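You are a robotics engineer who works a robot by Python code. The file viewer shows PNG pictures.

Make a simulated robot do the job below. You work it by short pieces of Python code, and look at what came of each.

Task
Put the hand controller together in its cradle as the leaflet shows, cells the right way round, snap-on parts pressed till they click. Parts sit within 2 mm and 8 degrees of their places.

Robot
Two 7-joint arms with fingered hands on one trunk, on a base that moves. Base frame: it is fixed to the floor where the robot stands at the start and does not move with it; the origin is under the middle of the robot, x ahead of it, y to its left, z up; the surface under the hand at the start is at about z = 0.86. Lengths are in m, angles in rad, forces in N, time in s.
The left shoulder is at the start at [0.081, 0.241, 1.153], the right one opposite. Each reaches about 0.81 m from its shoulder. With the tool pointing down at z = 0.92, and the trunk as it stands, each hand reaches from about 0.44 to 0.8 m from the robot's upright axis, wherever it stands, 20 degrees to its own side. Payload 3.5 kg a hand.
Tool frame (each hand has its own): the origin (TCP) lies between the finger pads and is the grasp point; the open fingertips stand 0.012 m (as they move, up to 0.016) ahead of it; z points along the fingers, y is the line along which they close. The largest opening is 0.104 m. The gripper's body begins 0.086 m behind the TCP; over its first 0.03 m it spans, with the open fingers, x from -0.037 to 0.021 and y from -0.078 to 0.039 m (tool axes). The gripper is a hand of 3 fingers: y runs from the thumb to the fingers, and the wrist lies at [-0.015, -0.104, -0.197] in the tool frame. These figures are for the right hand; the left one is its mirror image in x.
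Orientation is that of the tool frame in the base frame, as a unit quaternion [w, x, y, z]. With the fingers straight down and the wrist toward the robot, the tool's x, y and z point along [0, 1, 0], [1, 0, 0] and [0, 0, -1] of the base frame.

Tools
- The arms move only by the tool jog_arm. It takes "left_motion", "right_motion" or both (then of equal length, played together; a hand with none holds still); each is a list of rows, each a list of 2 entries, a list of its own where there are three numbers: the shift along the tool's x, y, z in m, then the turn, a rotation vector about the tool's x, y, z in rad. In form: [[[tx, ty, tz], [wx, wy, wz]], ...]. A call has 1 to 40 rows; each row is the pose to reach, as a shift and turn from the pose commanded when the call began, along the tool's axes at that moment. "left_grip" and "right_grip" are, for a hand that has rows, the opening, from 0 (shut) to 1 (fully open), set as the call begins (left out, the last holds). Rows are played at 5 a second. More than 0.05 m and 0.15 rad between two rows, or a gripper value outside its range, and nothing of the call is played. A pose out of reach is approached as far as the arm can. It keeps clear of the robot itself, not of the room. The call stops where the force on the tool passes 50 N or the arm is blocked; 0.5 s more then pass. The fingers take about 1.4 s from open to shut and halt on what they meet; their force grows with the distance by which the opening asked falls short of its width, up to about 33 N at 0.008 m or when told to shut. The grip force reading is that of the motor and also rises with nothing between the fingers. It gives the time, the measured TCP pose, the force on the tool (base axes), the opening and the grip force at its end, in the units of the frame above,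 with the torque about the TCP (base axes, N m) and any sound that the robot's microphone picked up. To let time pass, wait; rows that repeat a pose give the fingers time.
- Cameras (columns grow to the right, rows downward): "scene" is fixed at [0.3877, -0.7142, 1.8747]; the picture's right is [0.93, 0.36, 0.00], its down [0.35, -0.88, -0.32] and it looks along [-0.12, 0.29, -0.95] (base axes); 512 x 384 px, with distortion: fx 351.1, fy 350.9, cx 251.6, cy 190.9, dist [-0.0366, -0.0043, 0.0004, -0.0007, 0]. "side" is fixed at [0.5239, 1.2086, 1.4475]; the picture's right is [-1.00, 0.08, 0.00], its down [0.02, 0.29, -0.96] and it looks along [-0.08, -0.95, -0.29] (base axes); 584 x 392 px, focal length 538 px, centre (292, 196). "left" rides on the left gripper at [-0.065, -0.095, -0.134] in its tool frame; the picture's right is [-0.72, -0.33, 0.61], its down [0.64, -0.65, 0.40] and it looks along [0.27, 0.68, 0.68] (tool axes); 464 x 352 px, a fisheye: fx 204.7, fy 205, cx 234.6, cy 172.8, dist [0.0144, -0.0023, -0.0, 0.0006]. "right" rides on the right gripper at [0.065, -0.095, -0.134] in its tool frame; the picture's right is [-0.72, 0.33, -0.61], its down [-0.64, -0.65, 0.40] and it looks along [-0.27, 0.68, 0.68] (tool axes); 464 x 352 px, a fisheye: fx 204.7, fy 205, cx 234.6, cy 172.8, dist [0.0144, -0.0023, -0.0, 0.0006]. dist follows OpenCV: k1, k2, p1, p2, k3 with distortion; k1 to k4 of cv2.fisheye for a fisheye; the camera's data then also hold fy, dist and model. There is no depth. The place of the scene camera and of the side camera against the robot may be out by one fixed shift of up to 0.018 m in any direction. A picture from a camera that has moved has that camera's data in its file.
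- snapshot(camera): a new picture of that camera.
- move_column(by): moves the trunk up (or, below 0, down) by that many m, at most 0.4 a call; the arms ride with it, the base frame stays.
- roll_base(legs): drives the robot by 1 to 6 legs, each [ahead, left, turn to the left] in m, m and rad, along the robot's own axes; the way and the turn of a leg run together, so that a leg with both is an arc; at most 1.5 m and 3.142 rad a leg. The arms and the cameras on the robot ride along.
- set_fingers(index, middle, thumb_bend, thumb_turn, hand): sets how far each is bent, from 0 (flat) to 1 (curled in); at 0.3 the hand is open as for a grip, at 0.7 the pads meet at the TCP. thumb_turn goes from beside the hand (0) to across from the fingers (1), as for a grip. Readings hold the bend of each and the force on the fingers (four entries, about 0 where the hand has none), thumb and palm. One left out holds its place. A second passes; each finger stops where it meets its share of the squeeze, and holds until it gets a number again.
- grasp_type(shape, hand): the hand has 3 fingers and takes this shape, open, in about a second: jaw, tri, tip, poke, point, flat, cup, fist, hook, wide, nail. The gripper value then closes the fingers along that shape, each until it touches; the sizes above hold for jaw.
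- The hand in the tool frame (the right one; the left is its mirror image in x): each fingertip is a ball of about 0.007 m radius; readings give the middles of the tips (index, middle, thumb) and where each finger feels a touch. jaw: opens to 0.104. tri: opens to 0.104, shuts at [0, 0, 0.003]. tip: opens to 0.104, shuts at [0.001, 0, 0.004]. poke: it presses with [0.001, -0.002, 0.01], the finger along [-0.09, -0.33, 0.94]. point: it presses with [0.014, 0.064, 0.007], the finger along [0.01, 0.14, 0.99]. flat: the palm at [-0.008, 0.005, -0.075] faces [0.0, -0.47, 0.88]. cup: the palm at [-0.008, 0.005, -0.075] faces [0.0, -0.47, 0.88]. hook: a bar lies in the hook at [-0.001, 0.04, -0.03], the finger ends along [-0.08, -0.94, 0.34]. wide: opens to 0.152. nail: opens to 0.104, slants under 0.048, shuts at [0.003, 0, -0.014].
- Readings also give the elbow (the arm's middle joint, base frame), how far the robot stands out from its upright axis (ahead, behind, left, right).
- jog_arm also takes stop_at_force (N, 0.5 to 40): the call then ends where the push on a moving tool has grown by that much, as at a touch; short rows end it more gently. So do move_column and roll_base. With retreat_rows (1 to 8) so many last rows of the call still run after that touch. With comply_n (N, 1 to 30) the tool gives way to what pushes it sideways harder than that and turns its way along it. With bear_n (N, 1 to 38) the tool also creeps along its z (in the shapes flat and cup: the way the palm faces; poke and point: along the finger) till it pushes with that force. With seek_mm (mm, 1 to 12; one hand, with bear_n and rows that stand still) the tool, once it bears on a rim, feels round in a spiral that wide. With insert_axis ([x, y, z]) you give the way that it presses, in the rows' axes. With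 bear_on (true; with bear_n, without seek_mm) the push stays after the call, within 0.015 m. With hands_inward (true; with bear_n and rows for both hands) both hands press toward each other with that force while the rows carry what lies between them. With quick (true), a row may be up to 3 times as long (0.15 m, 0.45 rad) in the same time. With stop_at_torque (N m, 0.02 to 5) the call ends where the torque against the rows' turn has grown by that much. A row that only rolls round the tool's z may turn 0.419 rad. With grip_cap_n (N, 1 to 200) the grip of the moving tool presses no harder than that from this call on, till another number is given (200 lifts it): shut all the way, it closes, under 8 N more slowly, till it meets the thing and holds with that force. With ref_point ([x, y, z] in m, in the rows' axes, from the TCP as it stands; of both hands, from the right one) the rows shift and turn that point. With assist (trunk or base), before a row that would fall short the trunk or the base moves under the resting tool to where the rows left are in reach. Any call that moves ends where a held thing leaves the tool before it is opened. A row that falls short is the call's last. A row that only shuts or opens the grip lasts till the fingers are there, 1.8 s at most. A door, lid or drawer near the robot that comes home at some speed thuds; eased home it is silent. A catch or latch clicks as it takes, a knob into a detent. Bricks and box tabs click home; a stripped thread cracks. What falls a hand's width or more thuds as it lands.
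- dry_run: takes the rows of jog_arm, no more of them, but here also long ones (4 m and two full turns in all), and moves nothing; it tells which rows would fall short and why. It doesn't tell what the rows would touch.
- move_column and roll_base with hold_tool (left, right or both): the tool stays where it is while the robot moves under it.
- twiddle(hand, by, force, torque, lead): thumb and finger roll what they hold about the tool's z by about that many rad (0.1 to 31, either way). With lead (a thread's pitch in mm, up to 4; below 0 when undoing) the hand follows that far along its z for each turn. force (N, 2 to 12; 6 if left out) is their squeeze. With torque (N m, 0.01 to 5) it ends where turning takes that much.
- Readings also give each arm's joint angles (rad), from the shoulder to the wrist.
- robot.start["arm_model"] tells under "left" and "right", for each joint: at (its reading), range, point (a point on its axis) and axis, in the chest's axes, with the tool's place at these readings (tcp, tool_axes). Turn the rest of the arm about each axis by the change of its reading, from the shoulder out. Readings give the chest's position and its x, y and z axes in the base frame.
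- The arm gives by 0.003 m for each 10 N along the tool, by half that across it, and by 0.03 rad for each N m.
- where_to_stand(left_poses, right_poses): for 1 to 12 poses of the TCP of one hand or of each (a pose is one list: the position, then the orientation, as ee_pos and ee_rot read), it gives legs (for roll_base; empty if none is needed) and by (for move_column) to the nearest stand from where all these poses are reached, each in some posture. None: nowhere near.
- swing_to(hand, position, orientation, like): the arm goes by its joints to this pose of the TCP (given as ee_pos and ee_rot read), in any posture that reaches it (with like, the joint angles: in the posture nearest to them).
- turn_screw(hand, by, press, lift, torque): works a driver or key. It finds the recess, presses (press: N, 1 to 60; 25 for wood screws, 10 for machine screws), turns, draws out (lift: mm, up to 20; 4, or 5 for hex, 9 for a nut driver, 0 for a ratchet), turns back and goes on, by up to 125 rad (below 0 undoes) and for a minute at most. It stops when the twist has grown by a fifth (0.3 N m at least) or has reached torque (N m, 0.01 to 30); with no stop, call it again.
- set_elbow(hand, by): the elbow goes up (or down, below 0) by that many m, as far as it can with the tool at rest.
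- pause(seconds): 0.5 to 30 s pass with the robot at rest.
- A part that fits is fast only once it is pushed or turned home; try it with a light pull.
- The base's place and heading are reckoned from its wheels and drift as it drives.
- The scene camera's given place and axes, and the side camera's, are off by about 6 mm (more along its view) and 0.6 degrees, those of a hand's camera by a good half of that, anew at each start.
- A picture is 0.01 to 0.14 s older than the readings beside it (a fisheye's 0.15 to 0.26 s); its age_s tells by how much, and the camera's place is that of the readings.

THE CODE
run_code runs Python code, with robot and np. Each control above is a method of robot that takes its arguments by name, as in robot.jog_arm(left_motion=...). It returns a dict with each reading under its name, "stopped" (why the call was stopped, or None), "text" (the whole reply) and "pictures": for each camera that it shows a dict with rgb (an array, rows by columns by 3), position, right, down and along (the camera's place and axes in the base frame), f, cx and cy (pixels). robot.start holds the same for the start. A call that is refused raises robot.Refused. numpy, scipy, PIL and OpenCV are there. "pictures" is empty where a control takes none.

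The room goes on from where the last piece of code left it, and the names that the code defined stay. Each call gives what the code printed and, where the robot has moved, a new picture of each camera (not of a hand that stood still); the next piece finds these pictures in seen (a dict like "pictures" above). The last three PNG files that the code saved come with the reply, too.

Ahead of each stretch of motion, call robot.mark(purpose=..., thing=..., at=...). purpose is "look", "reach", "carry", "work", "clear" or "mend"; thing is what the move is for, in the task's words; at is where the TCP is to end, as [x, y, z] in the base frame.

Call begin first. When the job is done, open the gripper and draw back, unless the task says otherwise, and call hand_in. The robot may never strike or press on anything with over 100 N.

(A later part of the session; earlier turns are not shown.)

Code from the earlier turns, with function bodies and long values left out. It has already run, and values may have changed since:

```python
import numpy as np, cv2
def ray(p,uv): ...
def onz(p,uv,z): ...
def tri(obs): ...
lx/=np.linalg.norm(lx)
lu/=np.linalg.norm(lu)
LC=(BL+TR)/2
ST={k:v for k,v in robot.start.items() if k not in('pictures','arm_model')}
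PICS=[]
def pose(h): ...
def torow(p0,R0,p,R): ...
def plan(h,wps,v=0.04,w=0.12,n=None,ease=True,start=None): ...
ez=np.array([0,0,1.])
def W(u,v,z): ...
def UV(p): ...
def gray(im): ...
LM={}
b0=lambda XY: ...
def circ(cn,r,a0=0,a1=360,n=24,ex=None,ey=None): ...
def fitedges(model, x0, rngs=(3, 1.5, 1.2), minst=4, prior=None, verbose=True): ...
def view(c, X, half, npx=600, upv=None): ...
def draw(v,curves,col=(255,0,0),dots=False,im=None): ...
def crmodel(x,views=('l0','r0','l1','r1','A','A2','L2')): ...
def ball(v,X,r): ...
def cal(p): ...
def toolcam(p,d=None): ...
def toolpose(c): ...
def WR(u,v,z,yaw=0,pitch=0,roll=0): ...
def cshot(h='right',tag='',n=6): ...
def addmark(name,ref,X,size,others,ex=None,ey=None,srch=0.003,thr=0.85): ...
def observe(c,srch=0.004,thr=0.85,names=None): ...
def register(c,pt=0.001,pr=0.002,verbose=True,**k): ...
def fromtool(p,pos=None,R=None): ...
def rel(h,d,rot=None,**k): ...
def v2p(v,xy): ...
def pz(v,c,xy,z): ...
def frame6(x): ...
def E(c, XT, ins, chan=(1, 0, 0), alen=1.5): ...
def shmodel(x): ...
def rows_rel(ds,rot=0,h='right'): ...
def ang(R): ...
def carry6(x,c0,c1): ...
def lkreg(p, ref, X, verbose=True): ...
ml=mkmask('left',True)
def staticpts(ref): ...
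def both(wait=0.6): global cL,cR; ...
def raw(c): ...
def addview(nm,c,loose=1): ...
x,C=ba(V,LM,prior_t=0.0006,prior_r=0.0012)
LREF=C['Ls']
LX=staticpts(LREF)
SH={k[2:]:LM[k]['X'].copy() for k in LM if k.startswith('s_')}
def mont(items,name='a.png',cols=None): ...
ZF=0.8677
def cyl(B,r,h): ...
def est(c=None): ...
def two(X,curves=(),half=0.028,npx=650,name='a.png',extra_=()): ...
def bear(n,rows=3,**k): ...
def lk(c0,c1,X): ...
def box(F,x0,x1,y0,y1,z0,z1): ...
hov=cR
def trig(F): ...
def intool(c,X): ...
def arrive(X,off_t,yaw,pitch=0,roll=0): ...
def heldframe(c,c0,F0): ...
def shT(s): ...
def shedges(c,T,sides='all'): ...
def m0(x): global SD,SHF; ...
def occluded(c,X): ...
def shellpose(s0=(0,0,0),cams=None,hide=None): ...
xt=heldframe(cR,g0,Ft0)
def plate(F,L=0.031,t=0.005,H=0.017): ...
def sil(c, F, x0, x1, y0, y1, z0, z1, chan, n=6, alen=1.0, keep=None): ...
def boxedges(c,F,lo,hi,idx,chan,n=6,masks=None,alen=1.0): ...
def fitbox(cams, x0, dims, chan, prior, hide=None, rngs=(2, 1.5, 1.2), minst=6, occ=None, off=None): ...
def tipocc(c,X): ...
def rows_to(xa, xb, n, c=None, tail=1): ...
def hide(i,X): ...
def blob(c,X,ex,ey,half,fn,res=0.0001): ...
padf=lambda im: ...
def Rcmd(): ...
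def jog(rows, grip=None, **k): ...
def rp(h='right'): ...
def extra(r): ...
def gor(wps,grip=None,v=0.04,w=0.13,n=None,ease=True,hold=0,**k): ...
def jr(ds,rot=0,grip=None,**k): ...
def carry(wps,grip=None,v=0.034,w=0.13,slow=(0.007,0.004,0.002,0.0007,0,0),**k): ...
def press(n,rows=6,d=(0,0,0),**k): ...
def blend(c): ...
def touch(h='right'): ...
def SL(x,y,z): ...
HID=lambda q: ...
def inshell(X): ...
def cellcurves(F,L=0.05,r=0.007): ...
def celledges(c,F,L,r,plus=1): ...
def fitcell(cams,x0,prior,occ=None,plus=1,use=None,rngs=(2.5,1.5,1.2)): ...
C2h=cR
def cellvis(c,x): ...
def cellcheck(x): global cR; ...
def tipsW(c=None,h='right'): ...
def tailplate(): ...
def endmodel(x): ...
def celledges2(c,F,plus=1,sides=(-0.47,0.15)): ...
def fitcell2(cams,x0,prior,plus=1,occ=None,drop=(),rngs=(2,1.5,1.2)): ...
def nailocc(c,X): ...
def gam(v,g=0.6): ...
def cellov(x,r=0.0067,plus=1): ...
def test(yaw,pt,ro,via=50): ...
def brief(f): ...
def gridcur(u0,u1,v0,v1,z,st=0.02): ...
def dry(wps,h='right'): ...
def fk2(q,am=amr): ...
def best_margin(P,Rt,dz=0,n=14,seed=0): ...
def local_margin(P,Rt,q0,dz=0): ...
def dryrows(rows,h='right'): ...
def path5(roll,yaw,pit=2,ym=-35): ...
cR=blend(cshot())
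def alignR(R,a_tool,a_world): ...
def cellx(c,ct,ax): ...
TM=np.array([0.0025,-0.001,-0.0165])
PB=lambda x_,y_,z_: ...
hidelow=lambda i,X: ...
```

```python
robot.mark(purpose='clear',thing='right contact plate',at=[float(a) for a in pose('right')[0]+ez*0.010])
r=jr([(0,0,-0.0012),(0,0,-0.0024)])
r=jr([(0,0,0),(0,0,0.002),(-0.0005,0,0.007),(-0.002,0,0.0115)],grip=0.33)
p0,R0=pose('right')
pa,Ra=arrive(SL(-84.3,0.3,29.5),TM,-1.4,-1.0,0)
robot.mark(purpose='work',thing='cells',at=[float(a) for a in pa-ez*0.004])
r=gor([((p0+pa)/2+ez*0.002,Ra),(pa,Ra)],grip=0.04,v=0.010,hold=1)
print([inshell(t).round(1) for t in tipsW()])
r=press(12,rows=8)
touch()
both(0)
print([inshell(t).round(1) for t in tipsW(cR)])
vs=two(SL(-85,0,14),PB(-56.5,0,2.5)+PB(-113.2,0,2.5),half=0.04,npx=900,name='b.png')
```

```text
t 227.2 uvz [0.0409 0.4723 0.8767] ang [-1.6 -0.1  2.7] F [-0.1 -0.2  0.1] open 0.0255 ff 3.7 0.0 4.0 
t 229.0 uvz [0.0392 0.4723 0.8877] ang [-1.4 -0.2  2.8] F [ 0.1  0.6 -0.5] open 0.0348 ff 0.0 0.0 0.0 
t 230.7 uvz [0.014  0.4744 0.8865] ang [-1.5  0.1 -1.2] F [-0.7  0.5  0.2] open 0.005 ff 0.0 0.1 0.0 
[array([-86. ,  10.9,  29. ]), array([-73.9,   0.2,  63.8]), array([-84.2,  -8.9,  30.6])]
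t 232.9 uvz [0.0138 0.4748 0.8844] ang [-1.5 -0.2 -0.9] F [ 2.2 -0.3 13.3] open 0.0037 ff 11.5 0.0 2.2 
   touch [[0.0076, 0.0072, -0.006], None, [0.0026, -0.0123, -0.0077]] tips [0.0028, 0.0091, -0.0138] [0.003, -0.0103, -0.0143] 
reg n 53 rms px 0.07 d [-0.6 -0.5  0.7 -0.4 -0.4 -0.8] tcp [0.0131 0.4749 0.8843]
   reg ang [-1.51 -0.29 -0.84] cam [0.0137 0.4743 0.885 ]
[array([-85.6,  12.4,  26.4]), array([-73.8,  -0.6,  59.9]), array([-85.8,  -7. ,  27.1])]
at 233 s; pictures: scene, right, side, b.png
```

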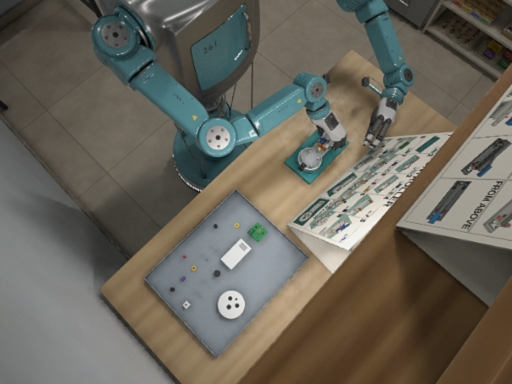

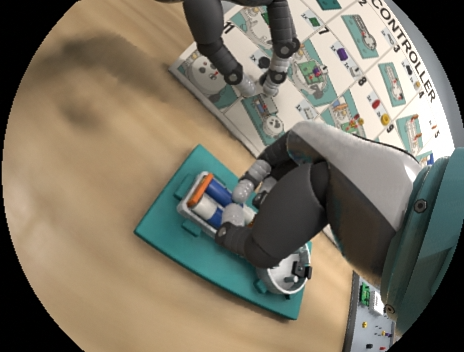

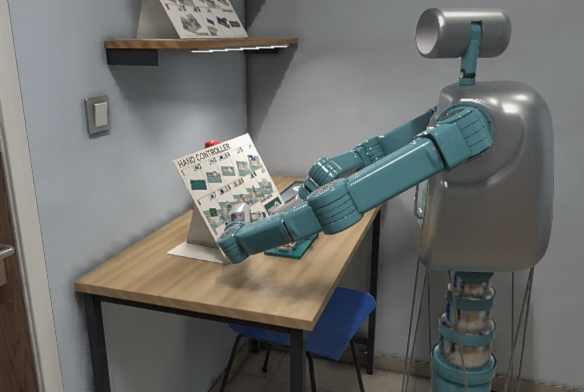

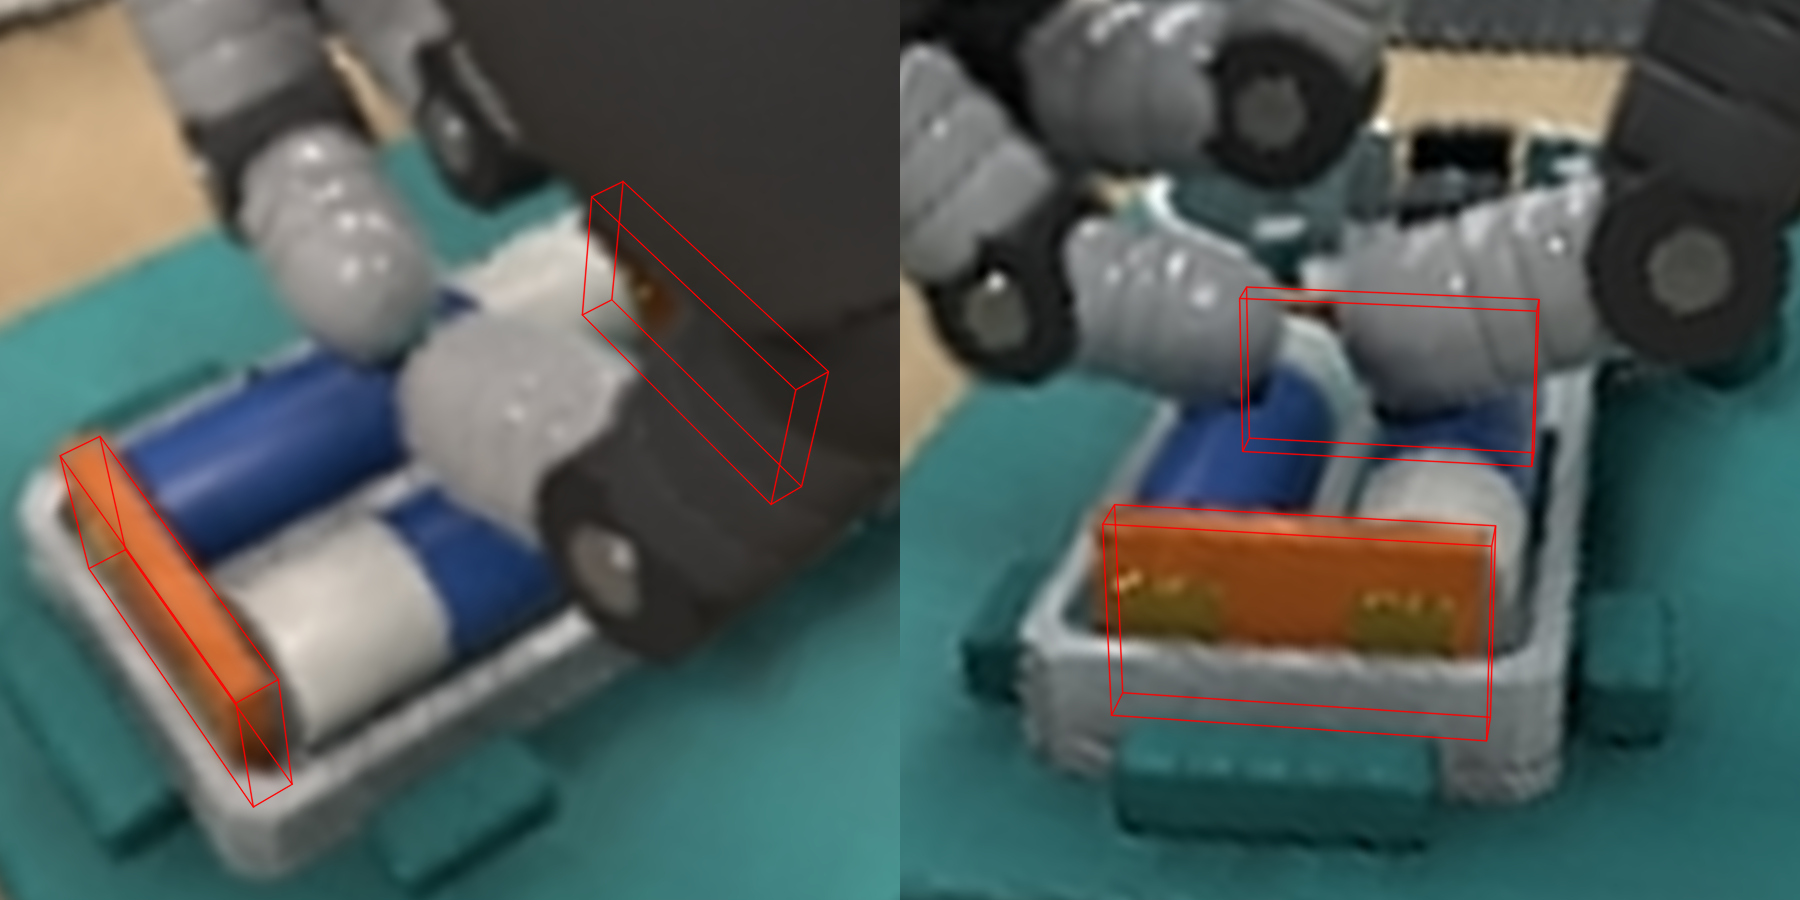

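```python
r=jr([(0,0,0.003),(0,0,0.007),(0,0,0.011)])
print({k:(UV(v_) if np.shape(v_)==(3,) else np.shape(v_)) for k,v_ in SH.items()})
print([(k,UV(LM[k]['X']),LM[k].get('gone')) for k in LM if k.startswith('t_')])
cams=[('R7',C['R7']),('R3',C['R3']),('R2',C['R2']),('Br',C['Br']),('hov',hov),('C2h',C2h)]
for i in (35,36,49):
    c_=register(cal(PICS[i]),verbose=False);cams.append((str(i),c_))
its=[]
for k,c_ in cams:
    print(k,UV(c_['position']))
    its.append(gam(view(c_,W(0.365,0.5055,0.877),0.03,640),0.9))
mont(its,'b.png',cols=3)
```

```text
t 234.0 uvz [0.0128 0.4731 0.8894] ang [-1.6  0.  -1.1] F [ 0.2 -0.   1.7] open 0.005 ff 1.2 0.0 0.1 
{'plusN': array([0.0048, 0.4635, 0.8763]), 'plusF': array([0.0161, 0.4812, 0.8761]), 'postFL': array([0.0763, 0.4874, 0.889 ]), 'postNR': array([0.1094, 0.4524, 0.889 ]), 'pinFR': array([0.1108, 0.4867, 0.8936]), 'trigpin': array([0.121 , 0.4693, 0.8851]), 'ring': array([0.0513, 0.4706, 0.8793]), 'ribL': array([-0.0138,  0.4719,  0.8856]), 'ribR': array([0.0344, 0.471 , 0.8856])}
[('t_hnl', array([0.3476, 0.4891, 0.8741]), None), ('t_hfr', array([0.3822, 0.5222, 0.8757]), None), ('t_trace', array([0.3589, 0.5038, 0.8768]), None), ('t_groove', array([0.4244, 0.504 , 0.8807]), None)]
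R7 [0.3366 0.5179 1.0087]
R3 [0.3365 0.523  1.0238]
R2 [0.3435 0.4963 1.0559]
Br [0.4057 0.3758 1.1174]
hov [0.3806 0.3521 1.0268]
C2h [0.5174 0.4098 1.0319]
35 [0.2901 0.3594 1.0338]
36 [0.2882 0.3557 1.0124]
49 [0.3801 0.3565 1.0108]
at 234 s; pictures: scene, right, side, b.png
```

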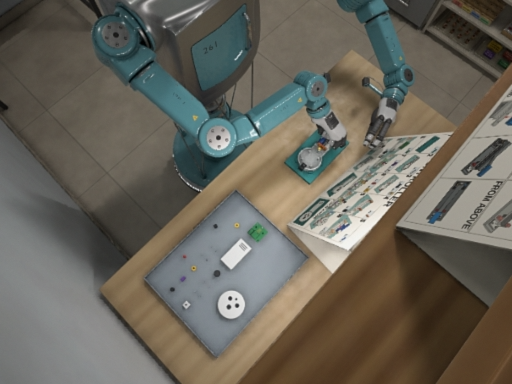

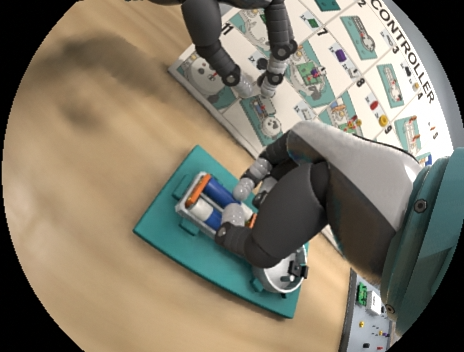

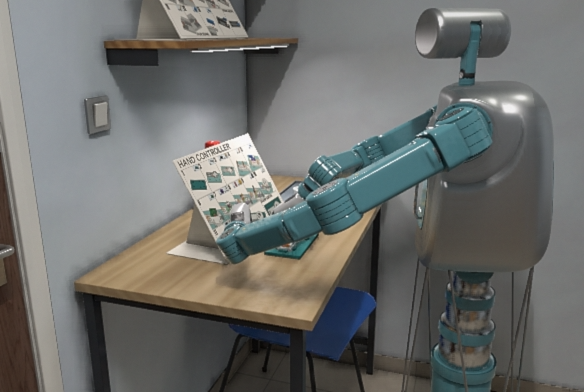

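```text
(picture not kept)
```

```python
V={k:view(c_,W(0.365,0.5055,0.877),0.03,640) for k,c_ in cams}
o={'R7':(0,0),'R3':(640,0),'R2':(1280,0),'Br':(0,640),'hov':(640,640),'C2h':(1280,640),'49':(1280,1280),'35':(0,1280)}
pts={
'FR':{'R7':(38,200),'R3':(661,240),'R2':(1499,29),'hov':(1207,850),'49':(1841,1494)},
'FL':{'R7':(201,623),'R3':(884,634),'R2':(1309,433),'hov':(781,817),'49':(1418,1462),'C2h':(1673,806)},
'NL':{'R7':(616,446),'R3':(1272,405),'R2':(1713,621),'hov':(698,1120),'49':(1333,1748)},
'hFR':{'R7':(90,228),'R3':(718,261),'R2':(1512,90),'hov':(1153,873),'49':(1783,1514),'C2h':(1860,1027)},
'hNL':{'R7':(557,418),'R3':(1210,386),'R2':(1690,560),'hov':(752,1093),'49':(1388,1723),'C2h':(1360,949)},
'pFtip':{'R7':(216,430),'R3':(876,441),'R2':(1439,321),'hov':(910,812),'49':(1545,1451),'C2h':(1688,835)},
'pNtip':{'R7':(486,318),'R3':(1124,296),'R2':(1700,439),'hov':(870,1003),'49':(1504,1627),'C2h':(1447,924)},
'pFbase':{'R7':(219,441),'R3':(878,452),'hov':(909,879),'49':(1544,1519),'C2h':(1684,905)},
'pNbase':{'R7':(477,336),'R3':(1118,314),'hov':(869,1074),'49':(1503,1702),'C2h':(1450,996)},
'ledtip':{'R7':(392,482),'R3':(1056,471),'R2':(1520,484),'hov':(783,915),'49':(1421,1549),'C2h':(1520,843)},
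'bFR':{'R7':(153,164),'R3':(775,185),'R2':(1601,91),'hov':(1190,914),'49':(1822,1555),'C2h':(1810,1074)},
'bFL':{'R7':(226,339),'R3':(869,352),'R2':(1520,263),'hov':(991,903),'49':(1628,1545),'C2h':(1699,958)},
'bNL':{'R7':(406,268),'R3':(1037,258),'R2':(1698,343),'hov':(975,1046),'49':(1608,1670),'C2h':(1528,1027)},
'sNL':{'R7':(502,201),'R3':(1127,178),'R2':(1819,370),'hov':(984,1139),'49':(1622,1765),'C2h':(1434,1087)},
'sNR':{'R7':(433,55),'R3':(1034,36),'R2':(1890,207),'hov':(1183,1151),'49':(1818,1778),'C2h':(1529,1200)},
}
BP={}
for n,d in pts.items():
    X_,e=tri([(V[k],np.array(uv,float)-o[k]) for k,uv in d.items()])
    BP[n]=X_;print(n,UV(X_).round(4),np.abs(e).max().round(1))
```

```text
FR [0.3874 0.5257 0.8751] 4.1
FL [0.3444 0.5268 0.8742] 8.3
NL [0.3434 0.4849 0.8754] 4.8
hFR [0.3825 0.5222 0.8745] 8.5
hNL [0.3479 0.4888 0.8746] 8.7
pFtip [0.3586 0.5187 0.883 ] 8.0
pNtip [0.3581 0.4928 0.8833] 10.2
pFbase [0.3587 0.5187 0.8745] 8.5
pNbase [0.3581 0.4925 0.8745] 8.9
ledtip [0.3482 0.5062 0.8804] 7.5
bFR [0.386  0.5142 0.876 ] 11.1
bFL [0.3672 0.5146 0.8756] 7.8
bNL [0.3669 0.4961 0.8755] 11.5
sNL [0.3691 0.4847 0.8755] 9.2
sNR [0.3861 0.4846 0.8758] 9.1
at 234 s; pictures: none, as the robot has not moved
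```

```python
its=[]
for i in (52,58,60,74,82):
    c_=register(cal(PICS[i]),verbose=False)
    its.append(gam(view(c_,SL(30,0,8),0.022,480),0.6))
c_=lkreg(cal(PICS[83]),LREF,LX,False);its.append(gam(view(c_,SL(30,0,8),0.022,480),0.6))
c_=lkreg(cal(PICS[34]),LREF,LX,False);its.append(gam(view(c_,SL(30,0,8),0.022,480),0.6))
its.append(gam(view(C['Rs'],SL(30,0,8),0.022,480),0.8))
for c_ in (hov,C['Br'],dict(cams)['49'],dict(cams)['35']):
    its.append(gam(view(c_,W(0.436,0.446,0.874),0.022,480),0.6))
mont(its,'b.png',cols=4)
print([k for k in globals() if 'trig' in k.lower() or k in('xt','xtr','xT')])
```

```text
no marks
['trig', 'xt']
at 234 s; pictures: b.png
```

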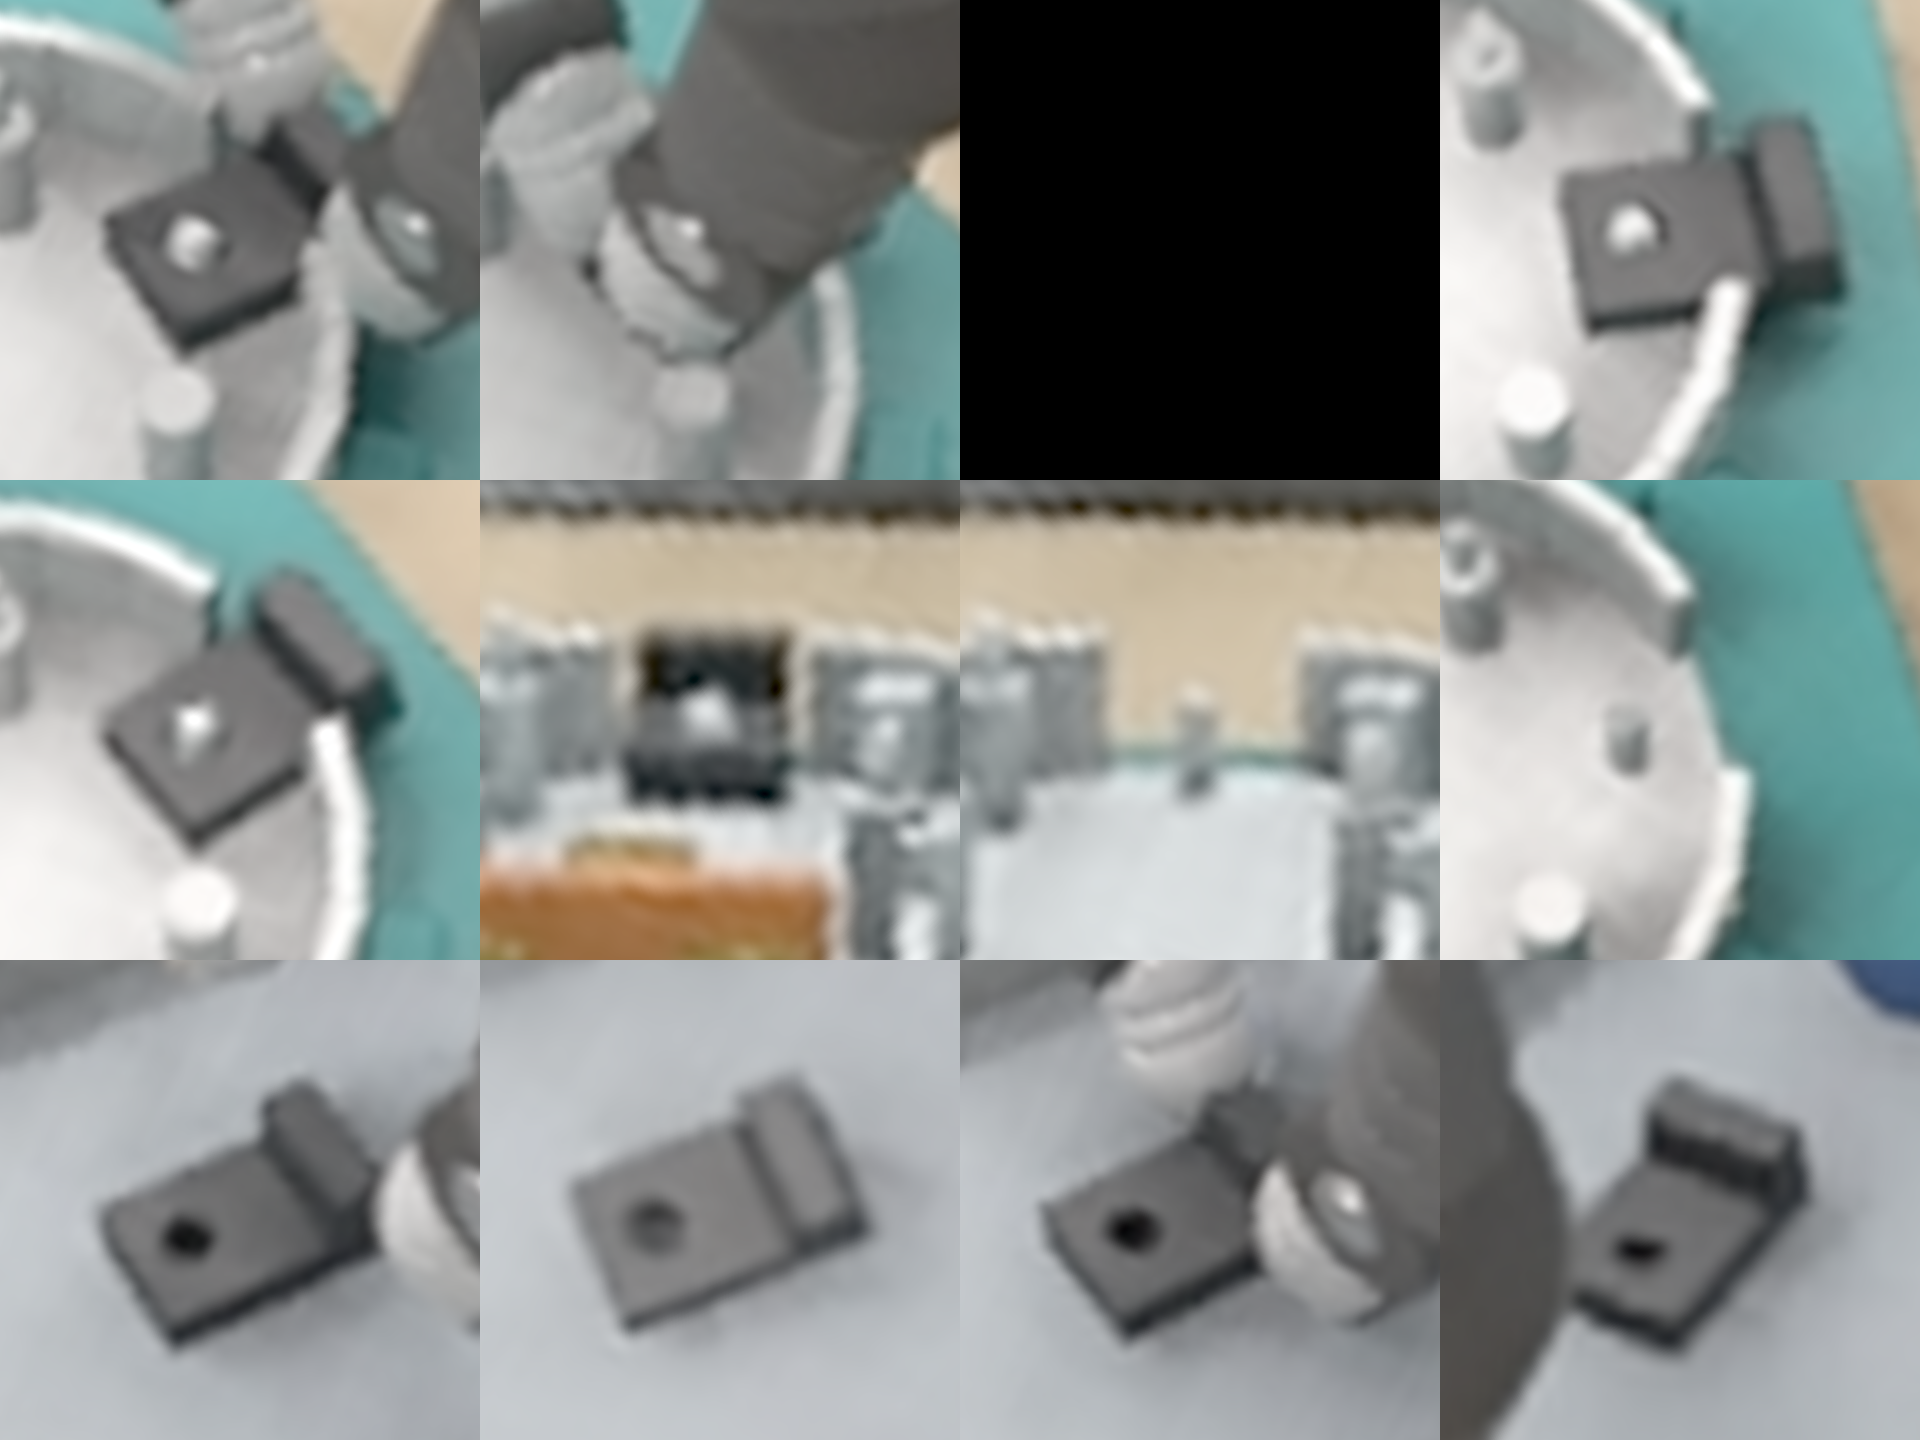

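```python
Vs={'52':view(register(cal(PICS[52]),verbose=False),SL(30,0,8),0.022,480),'74':view(register(cal(PICS[74]),verbose=False),SL(30,0,8),0.022,480),'82':view(register(cal(PICS[82]),verbose=False),SL(30,0,8),0.022,480),'L':view(lkreg(cal(PICS[83]),LREF,LX,False),SL(30,0,8),0.022,480)}
Vt={'hov':view(hov,W(0.436,0.446,0.874),0.022,480),'Br':view(C['Br'],W(0.436,0.446,0.874),0.022,480),'49':view(dict(cams)['49'],W(0.436,0.446,0.874),0.022,480),'35':view(dict(cams)['35'],W(0.436,0.446,0.874),0.022,480)}
def T3(V,d): 
    X_,e=tri([(V[k],np.array(uv,float)) for k,uv in d.items()]);return X_,np.abs(e).max().round(1)
for n,d in {'FL':{'74':(1561-1440,177),'82':(103,730-480),'L':(626-480,742-480)},'NL':{'74':(1587-1440,320),'82':(199,830-480),'L':(787-480,750-480)},'pin':{'74':(1633-1440,222),'82':(195,712-480),'L':(709-480,690-480)}}.items():
    X_,e=T3(Vs,d);print(n,inshell(X_).round(1),e)
for n,d in {'FL':{'hov':(101,1213-960),'Br':(573-480,1187-960),'49':(1043-960,1206-960)},'NL':{'hov':(174,1324-960),'Br':(625-480,1316-960),'49':(1126-960,1313-960),'35':(1675-1440,1326-960)},'NLb':{'hov':(176,1349-960),'Br':(628-480,1334-960),'49':(1127-960,1342-960),'35':(1674-1440,1356-960)},'hole':{'hov':(187,1237-960),'Br':(654-480,1222-960),'49':(1133-960,1228-960),'35':(1638-1440,1249-960)}}.items():
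    X_,e=T3(Vt,d);print(n,UV(X_).round(4),e)
print(xt, brief(trig)[:600])
```

```text
FL [19.6  7.1  8.2] 12.9
NL [20.7 -6.9  7.7] 3.8
pin [25.8  0.7 11.9] 2.1
FL [0.4242 0.4526 0.8731] 9.0
NL [0.4245 0.4397 0.8712] 9.1
NLb [0.4243 0.4393 0.8676] 9.7
hole [0.4299 0.4467 0.8724] 8.5
[ 0.122   0.4701  0.8759 -1.1693 -0.0281 -0.0417] box + NULL F -0.0057 0.0118 -0.0072 0.0072 0 0.005 (7) box + NULL F 0.0118 0.0168 -0.0072 0.0072 0 0.0105 (7) + circ + NULL F 0 0 0.005 (3) 0.0025 F R None None <SLI2> 0 <TUP2> [] F R None None <SLI2> 1 <TUP2> [] ('ex', 'ey') (4) <LIS1> + RET;
at 234 s; pictures: none, as the robot has not moved
```

```python
cl83=lkreg(cal(PICS[83]),LREF,LX,False);cl34=lkreg(cal(PICS[34]),LREF,LX,False)
cr82=register(cal(PICS[82]),verbose=False);cr74=register(cal(PICS[74]),verbose=False)
def trF(z_,dx=0):
    return frame6(np.r_[UV(SL(26.0+dx,0.3,z_)),-1.2,0,0])
its=[]
for c_ in (cl83,cr82,cr74):
    v=view(c_,SL(28,0,7),0.016,640)
    its.append(draw(gam(v,0.7),trig(trF(2.5))[:3]))
for c_ in (cl83,cr82,cr74):
    v=view(c_,SL(28,0,7),0.016,640)
    its.append(draw(gam(v,0.7),trig(trF(4.0))[:3],col=(0,0,255)))
for c_ in (cl34,hov,dict(cams)['35']):
    if c_ is cl34:
        v=view(c_,SL(28,0,7),0.016,640);its.append(draw(gam(v,1.0),cyl(SL(26,0.3,2.5),0.0017,0.007)+[circ(SL(0,0,2.5),0.0358,-30,30)]))
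    else:
        v=view(c_,W(0.433,0.4465,0.872),0.016,640);its.append(draw(gam(v,0.7),trig(frame6([0.4299,0.4467,ZF,-1,0,0]))[:3]))
mont(its,'b.png',cols=3)
```

```text
at 234 s; pictures: b.png
```

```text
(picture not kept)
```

```python
both(0);est()
p0,R0=pose('right')
TMb=np.array([0.002,-0.001,-0.0155])
XB=W(0.3650,0.5055,0.8776)
pa,Ra=arrive(XB+ez*0.019,TMb,-1.4,2,0)
wps=[(p0+ez*0.016,R0),WR(0.08,0.472,0.915,-1.4,2),WR(0.27,0.478,0.915,-1.4,2),(pa+ez*0.011,Ra)]
rows=plan('right',wps,0.034,0.13)+[torow(p0,R0,pa+ez*d,Ra) for d in (0.007,0.004,0.002,0.0007,0,0)]
pl0,Rl0=pose('left')
lrows=plan('left',[(W(0.050,0.5665,0.941),Rl0)],n=len(rows)-4)
lrows=lrows+[lrows[-1]]*4
lrows=[[list(map(float,a)),list(map(float,b))] for a,b in lrows]
print(len(rows),len(lrows),dryrows(lrows,'left'))
robot.mark(purpose='reach',thing='circuit board',at=[float(a) for a in pa-ez*0.019])
r=jr([(0,0,0.003),(0,0,0.006)]) if False else None
r=jog(rows,0.455,left_motion=lrows)
rp('left')
cR=register(cshot())
print([UV(t).round(4) for t in tipsW(cR)],ST['right_fingertips'])
def boardc(x):
    F=frame6(x)
    return box(F,-0.0215,0.0215,-0.0211,0.0211,-0.0016,0)+[circ(F(-0.0172,-0.0170,0),0.002,ex=F.R[:,0],ey=F.R[:,1]),circ(F(0.0172,0.0170,0),0.002,ex=F.R[:,0],ey=F.R[:,1])]
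xb0=np.r_[0.3652,0.5055,0.8746,-1.4,0,0]
v=view(cR,W(*xb0[:3])+ez*0.008,0.045,900)
mont([draw(v,boardc(xb0)+[ball(v,t,0.007) for t in tipsW(cR)[[0,2]]])],'b.png')
```

```text
reg n 52 rms px 0.07 d [ 1.3 -0.4 -0.1 -0.4  0.   0.7] tcp [0.0138 0.474  0.8883]
   reg ang [-1.52  0.06 -1.25] cam [0.0131 0.4734 0.8873]
20 20 (20, 'every row is in reach')
t 238.9 uvz [0.3659 0.5056 0.8812] ang [-1.4 -0.1  1.9] F [ 0.4  0.2 -0.2] open 0.0489 ff 0.0 0.0 0.0 
t 238.9 uvz [0.05   0.5679 0.9417] ang [-54.9  45.    8.4] F [ 0.8 -0.6 -0.1] open 0.0051 ff 0.0 0.0 0.0 
reg n 11 rms px 0.18 d [-1.5 -0.1  1.2  1.  -1.6 -4.9] tcp [0.3666 0.5081 0.8816]
[array([0.3667, 0.5389, 0.8979]), array([0.3753, 0.5019, 0.9306]), array([0.3652, 0.4754, 0.8965])] [[0.0005, 0.0313, -0.0134], [-0.0088, -0.0044, -0.0472], [0.0007, -0.0322, -0.014]]
at 239 s; pictures: scene, right, left, side, b.png
```

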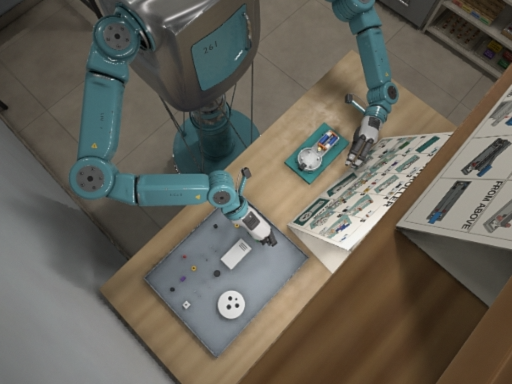

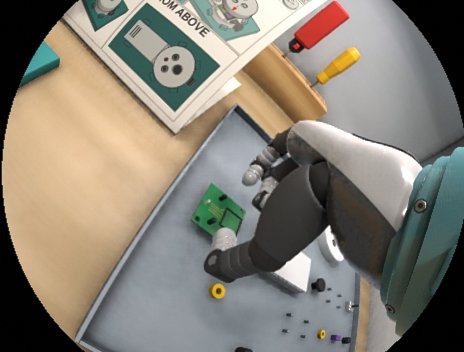

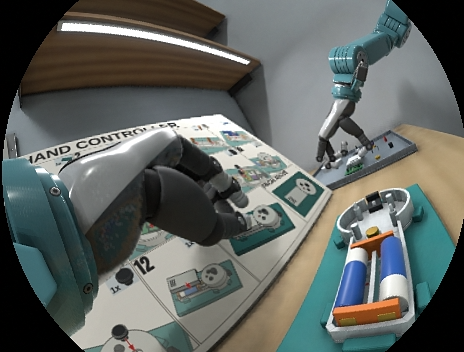

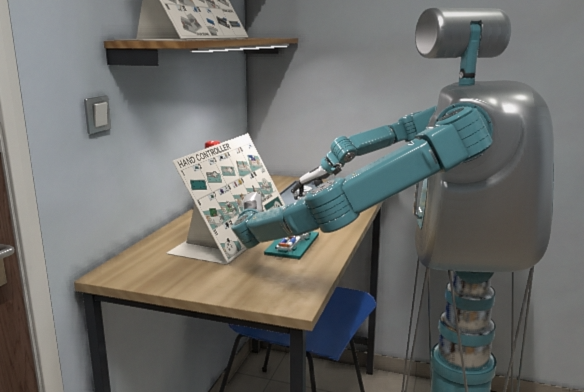

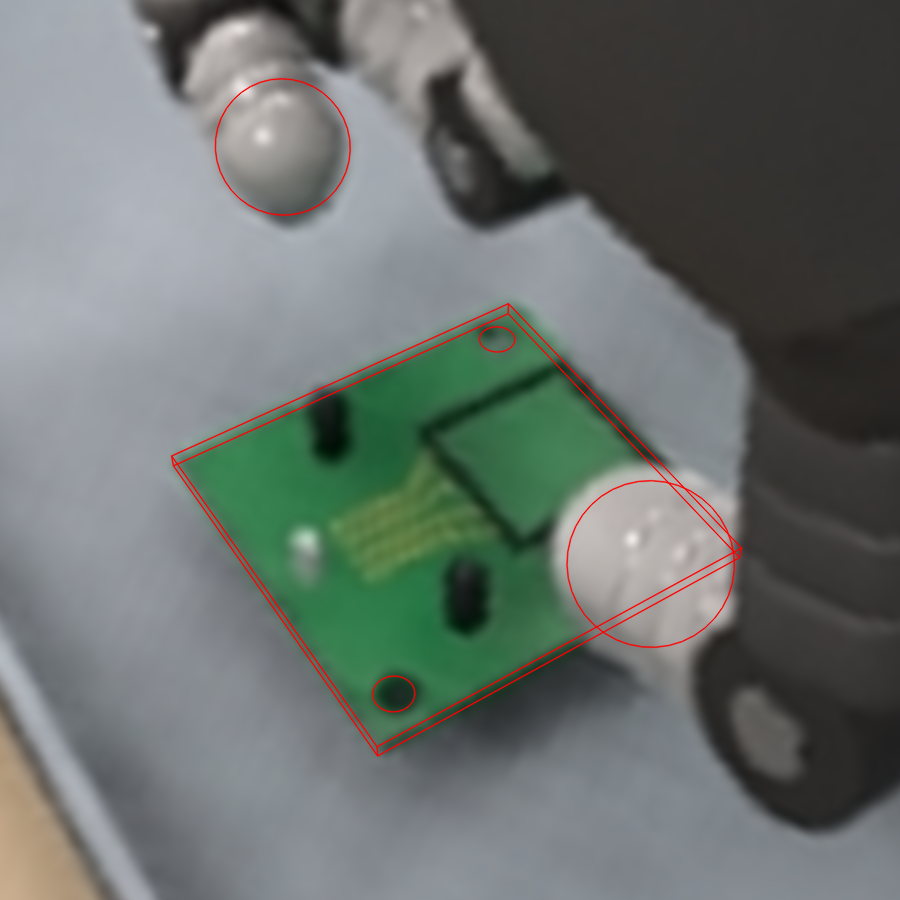

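```python
print(brief(staticpts)[:700]); print(brief(observe)[:900]); print(ml.shape, ml.dtype)
cl=cshot('left')
LREF_old,LX_old=LREF,LX
cl['mask']=ml if ml.shape==cl['mask'].shape else cl['mask']
c_=register(cl,names='lf')
print(UV(c_['position']),UV(cl['position']))
im=cv2.resize(np.clip(c_['rgb'],0,255).astype(np.uint8),None,fx=3,fy=3,interpolation=cv2.INTER_CUBIC)
for k,uv in c_['obs'].items(): cv2.circle(im,tuple(int(a*3+1) for a in uv),4,(255,0,0),1)
im[cv2.resize(ml,None,fx=3,fy=3,interpolation=cv2.INTER_NEAREST)==0]//=2
mont([im],'a.png')
v=view(c_,SL(-20,0,10),0.07,1000)
mont([draw(v,PB(-56.5,0,2.5)+PB(-113.2,0,2.5)+[circ(SL(0,0,14.9),0.0358)]+[circ(SL(x_,y_,15.4),0.0028) for x_ in (-19.1,15.1) for y_ in (-17.2,17.2)])],'b.png')
```

```text
np array + NULL|self LM items + NULL|self (0) get_iter k l swap <LIS0> swap get_iter for_iter:to L3 unpack_sequence =k, l; k startswith + NULL|self 'lf' (1) to_bool pop_jump_if_true:to L2 jump_backward:to L1 l 'X' [] list_append jump_backward:to L1 end_for ; swap =l; =k; (1) =X; np clip + NULL|self np round + NULL|self proj + NULL ref, X (2) (1) astype + NULL|self int (1) 0 463 351 <LIS2> (3) =uv, X; cv2 erode + NULL|self ml np ones + NULL|self (15, 15) np uint8 (2) (2) uv None None <SLI2> 1 <TUP2> [] uv None None <SLI2> 0 <TUP2> [] <TUP2> [] 0 compare_op:> [] =X; np vstack + NULL|self X W + NULL -0.038 0.4215 0.871 (3) W + NULL -0.038 0.4215 0.862 (3) W + NULL -0.037 0.524 0.871 (3) W + NUL
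<MAP0> =out; LM items + NULL|self (0) get_iter for_iter:to L15 unpack_sequence =k, l; l get + NULL|self 'gone' (1) to_bool pop_jump_if_true:to L2 names pop_jump_if_none:to L3 k startswith + NULL|self names (1) to_bool pop_jump_if_true:to L3 jump_backward:to L1 l 'X' [] =X, k; startswith + NULL|self 'lf' (1) =isl, isl; to_bool pop_jump_if_false:to L4 lx lu unary_negative 0.03 <TUP3> jump_forward:to L5 l 'ex' [] l 'ey' [] l 'size' [] <TUP3> unpack_sequence =ex, ey; =size; inview + NULL c np array + NULL|self (-1, 1) get_iter i j swap <LIS0> swap get_iter for_iter:to L9 =i; (-1, 1) get_iter get_iter for_iter:to L8 =j, X; ex, i * size * 2 / + ey, j * size * 2 / + list_append jump_backward:to L7 end_for ; jump_backward:to L6 end_for ; swap =j; =i; (1) (2) to_bool pop_jump_if_true:to L10 jump_backward:to L1 X, c 'position' [] - =d; np linalg norm + NULL|self d (1) =D; D abs + NULL d np cross +
(352, 464) uint8
reg n 12 rms px 0.09 d [-1.2 -1.3 -0.2  1.  -0.  -0.5] tcp [0.0495 0.5684 0.9414]
[-0.0833  0.4506  0.9639] [-0.0828  0.4505  0.9622]
at 239 s; pictures: a.png, b.png
```

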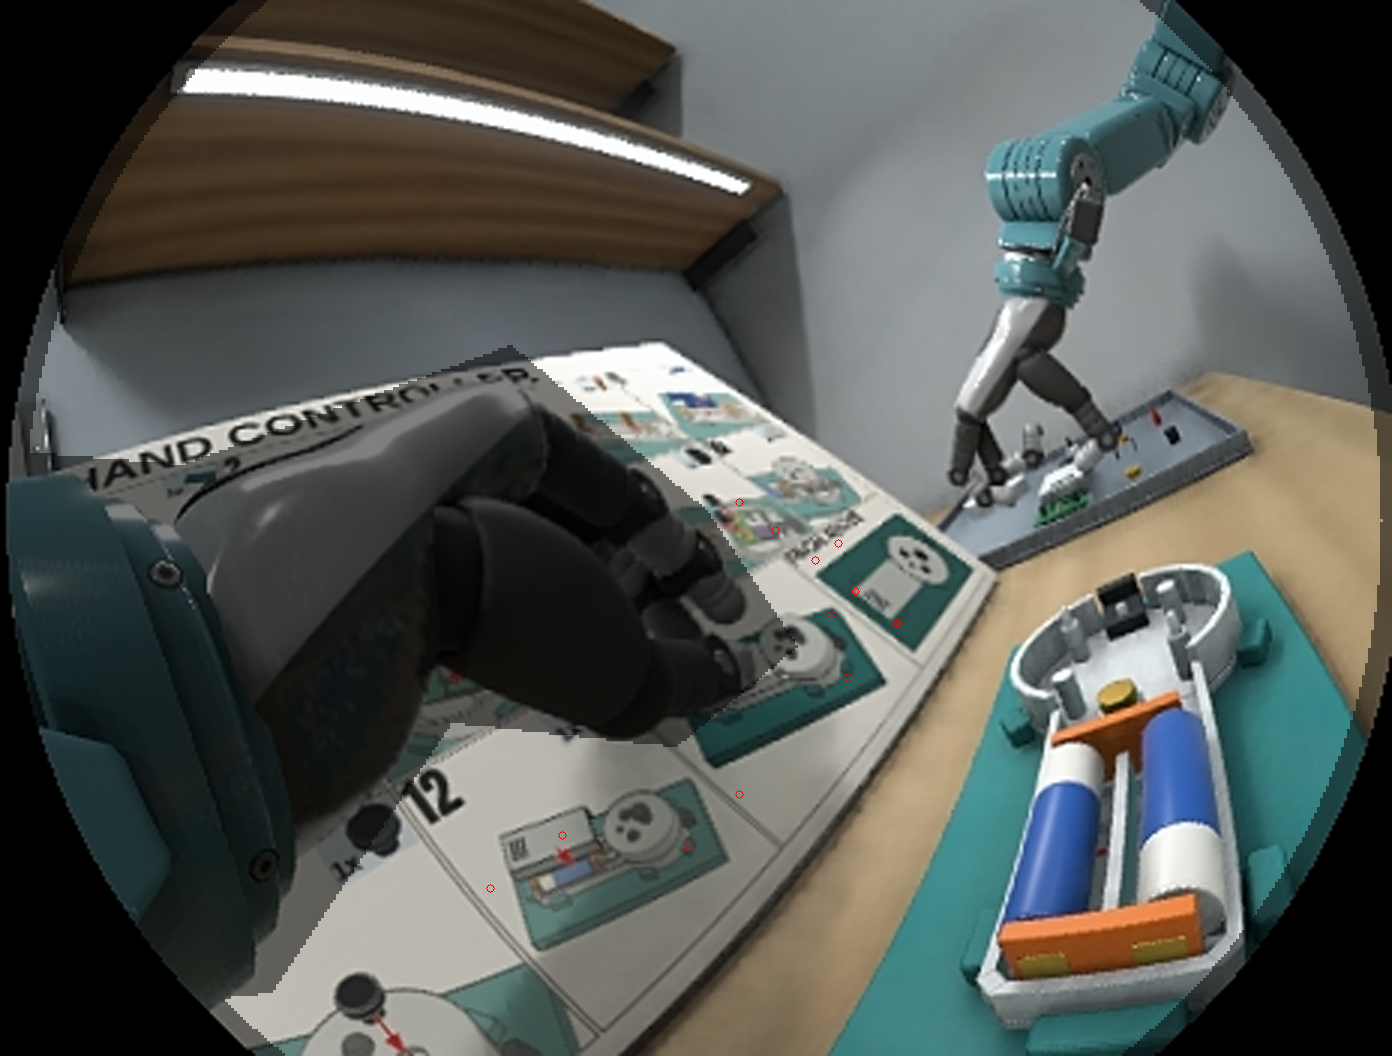

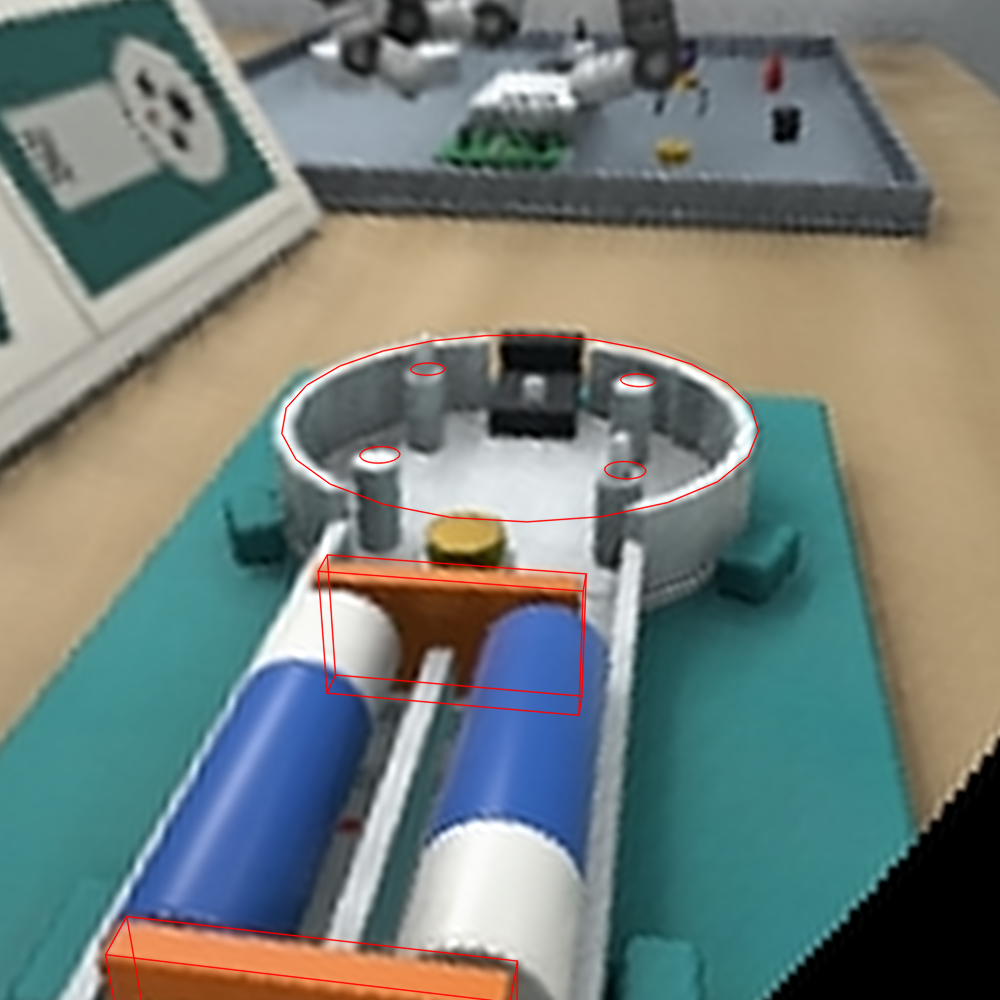

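```python
LREF=c_
ln=np.cross(lx,lu)
def onleaf(c,uv):
    d=ray(c,uv);return c['position']+d*(((LC-c['position'])@ln)/(d@ln))[...,None]
g=np.clip(gray(LREF['rgb']),0,255).astype(np.uint8)
mk=np.zeros(g.shape,np.uint8)
cv2.fillPoly(mk,[np.array([(130,255),(235,262),(270,225),(262,195),(232,160),(205,120),(222,116),(330,190),(215,345),(110,345),(100,280)])],1)
mk&=cv2.erode(ml.astype(np.uint8),np.ones((11,11),np.uint8))
fp=cv2.goodFeaturesToTrack(g,60,0.03,8,mask=mk)[:,0]
X1=onleaf(LREF,fp.astype(float))
ex_=np.array([(1251,553),(1268,650),(1003,722),(1285,880),(1253,432),(1252,450),(975,955)])/3.0-1/3
zs=[0.8735,0.878,0.878,0.878,0.876,0.864,0.878]
X2=np.array([onz(LREF,a,z_) for a,z_ in zip(ex_,zs)])
LX=np.vstack([X1,X2]);print(len(LX))
t_=lkreg(cshot('left'),LREF,LX,True)
def boardedges(c,x,occ=True,holes=True,hide=None):
    F=frame6(x);out=[];ex,ey,e3=F.R.T;hx,hy=BD
    for (a,b,nrm) in (((-hx,-hy),(-hx,hy),-ex),((-hx,hy),(hx,hy),ey),((hx,hy),(hx,-hy),ex),((-hx,-hy),(hx,-hy),-ey)):
        s=np.linspace(0.06,0.94,14)[:,None]
        A_,B_=F(*a,0),F(*b,0)
        P_=A_*(1-s)+B_*s;T_=np.tile((B_-A_)/np.linalg.norm(B_-A_),(len(s),1))
        out.append(E(c,(P_,T_),F.O,chan=(0,1,-1),alen=1.2))
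    return out
BD=(0.0215,0.0211)
def fitboard(cams,x0,prior,hide=None,rngs=(2.5,1.8,1.2),minst=4):
    x0=np.array(x0[:6],float)
    md0=lambda x:[e for c in cams for e in boardedges(c,x)]
    ms=[]
    for j,e in enumerate(md0(x0)):
        m=~nailocc(e[0],e[1])
        if hide is not None: m&=~hide(j,e[1])
        ms.append(m)
    md=lambda x:[(e[0],e[1][m],e[2][m],e[3]) for e,m in zip(md0(x),ms) if m.any()]
    return fitedges(md,x0,rngs,minst=minst,prior=prior)
xb1=fitboard([cR],xb0,[0.003,0.003,0.0007,2,0.2,0.2])
v=view(cR,W(*xb0[:3]),0.034,900)
mont([draw(v,boardc(xb1))],'b.png')
print(UV(toolpose(cR)[0]),ang(toolpose(cR)[1]),UV(tipsW(cR)[[0,2]].mean(0)))
```

```text
59
lk n 57 med flow [0. 0.] med res 0.00 d [ 0.    0.   -0.    0.02 -0.02 -0.  ]
fit [ 0.3652  0.5047  0.875  -1.3712 -0.0171  0.0547] n 41 rms px 0.11
[0.3666 0.5081 0.8816] [-1.2098 -0.0722  1.8061] [0.366  0.5071 0.8972]
at 239 s; pictures: b.png
```

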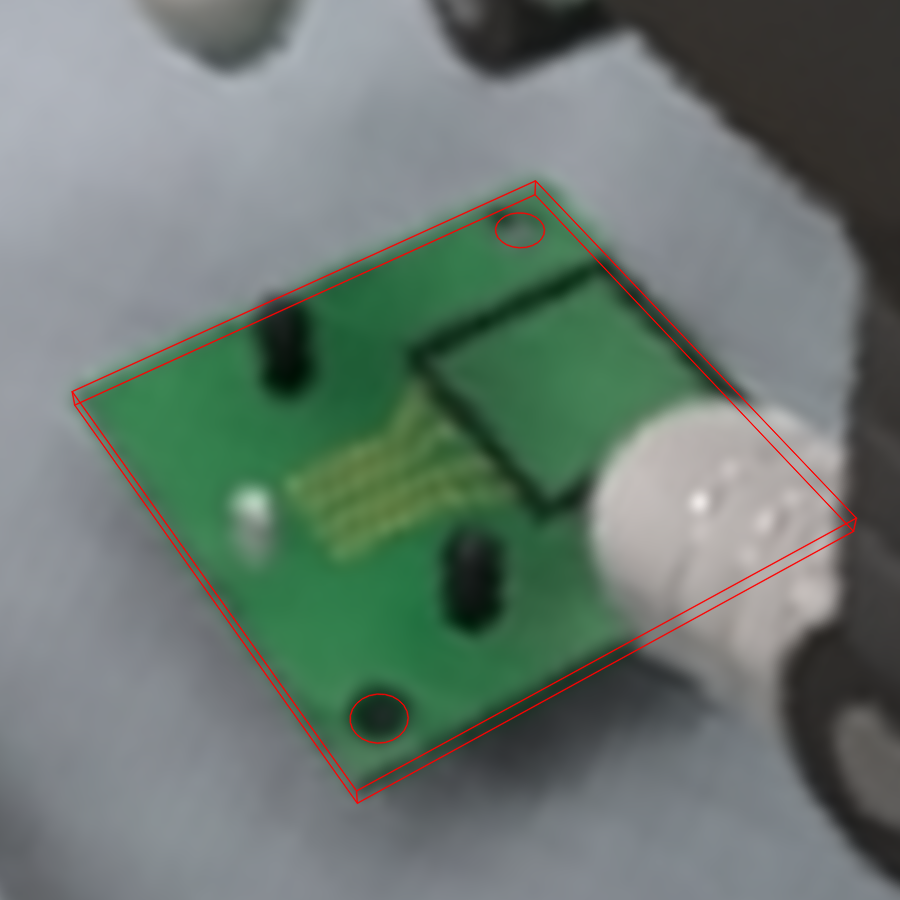

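```python
est()
BH=cR
d=np.array([-0.001,-0.002,-0.0198])
r=jr([(d[0]*min(1,a*1.6),d[1]*min(1,a*1.6),d[2]*a) for a in (0.15,0.45,0.75,0.93,1,1)],stop_at_force=2)
r=jr([(0,0,0)],grip=0,grip_cap_n=6)
touch()
cR=register(cshot());cL=lkreg(cshot('left'),LREF,LX,False)
print([UV(t).round(4) for t in tipsW(cR)])
xb2=fitboard([cR],xb1,[0.003,0.003,0.0007,2,1,1])
vs=two(W(*xb2[:3]),boardc(xb2),half=0.042,npx=900,name='b.png')
```

```text
t 240.4 uvz [0.3649 0.5054 0.863 ] ang [-1.4 -0.1  1.9] F [-0.3  0.5 -0.4] open 0.0489 ff 0.0 0.1 0.0 
t 241.8 uvz [0.3667 0.506  0.8637] ang [-1.4 -0.1  1.9] F [-0.   0.3  2.7] open 0.0352 ff 6.0 0.0 4.2 
   touch [[-0.0002, 0.0212, -0.0085], None, [0.0017, -0.0206, -0.0114]] tips [0.002, 0.0239, -0.0135] [0.0004, -0.0259, -0.0163] 
reg n 6 rms px 0.08 d [-0.8  0.8  2.8 -0.6 -0.9 -1.2] tcp [0.3663 0.5055 0.8625]
[array([0.3649, 0.5289, 0.8787]), array([0.376 , 0.4997, 0.9165]), array([0.3653, 0.479 , 0.8799])]
fit [ 0.3651  0.5049  0.8749 -1.0256  0.1223 -0.1032] n 30 rms px 0.09
at 242 s; pictures: scene, right, side, b.png
```

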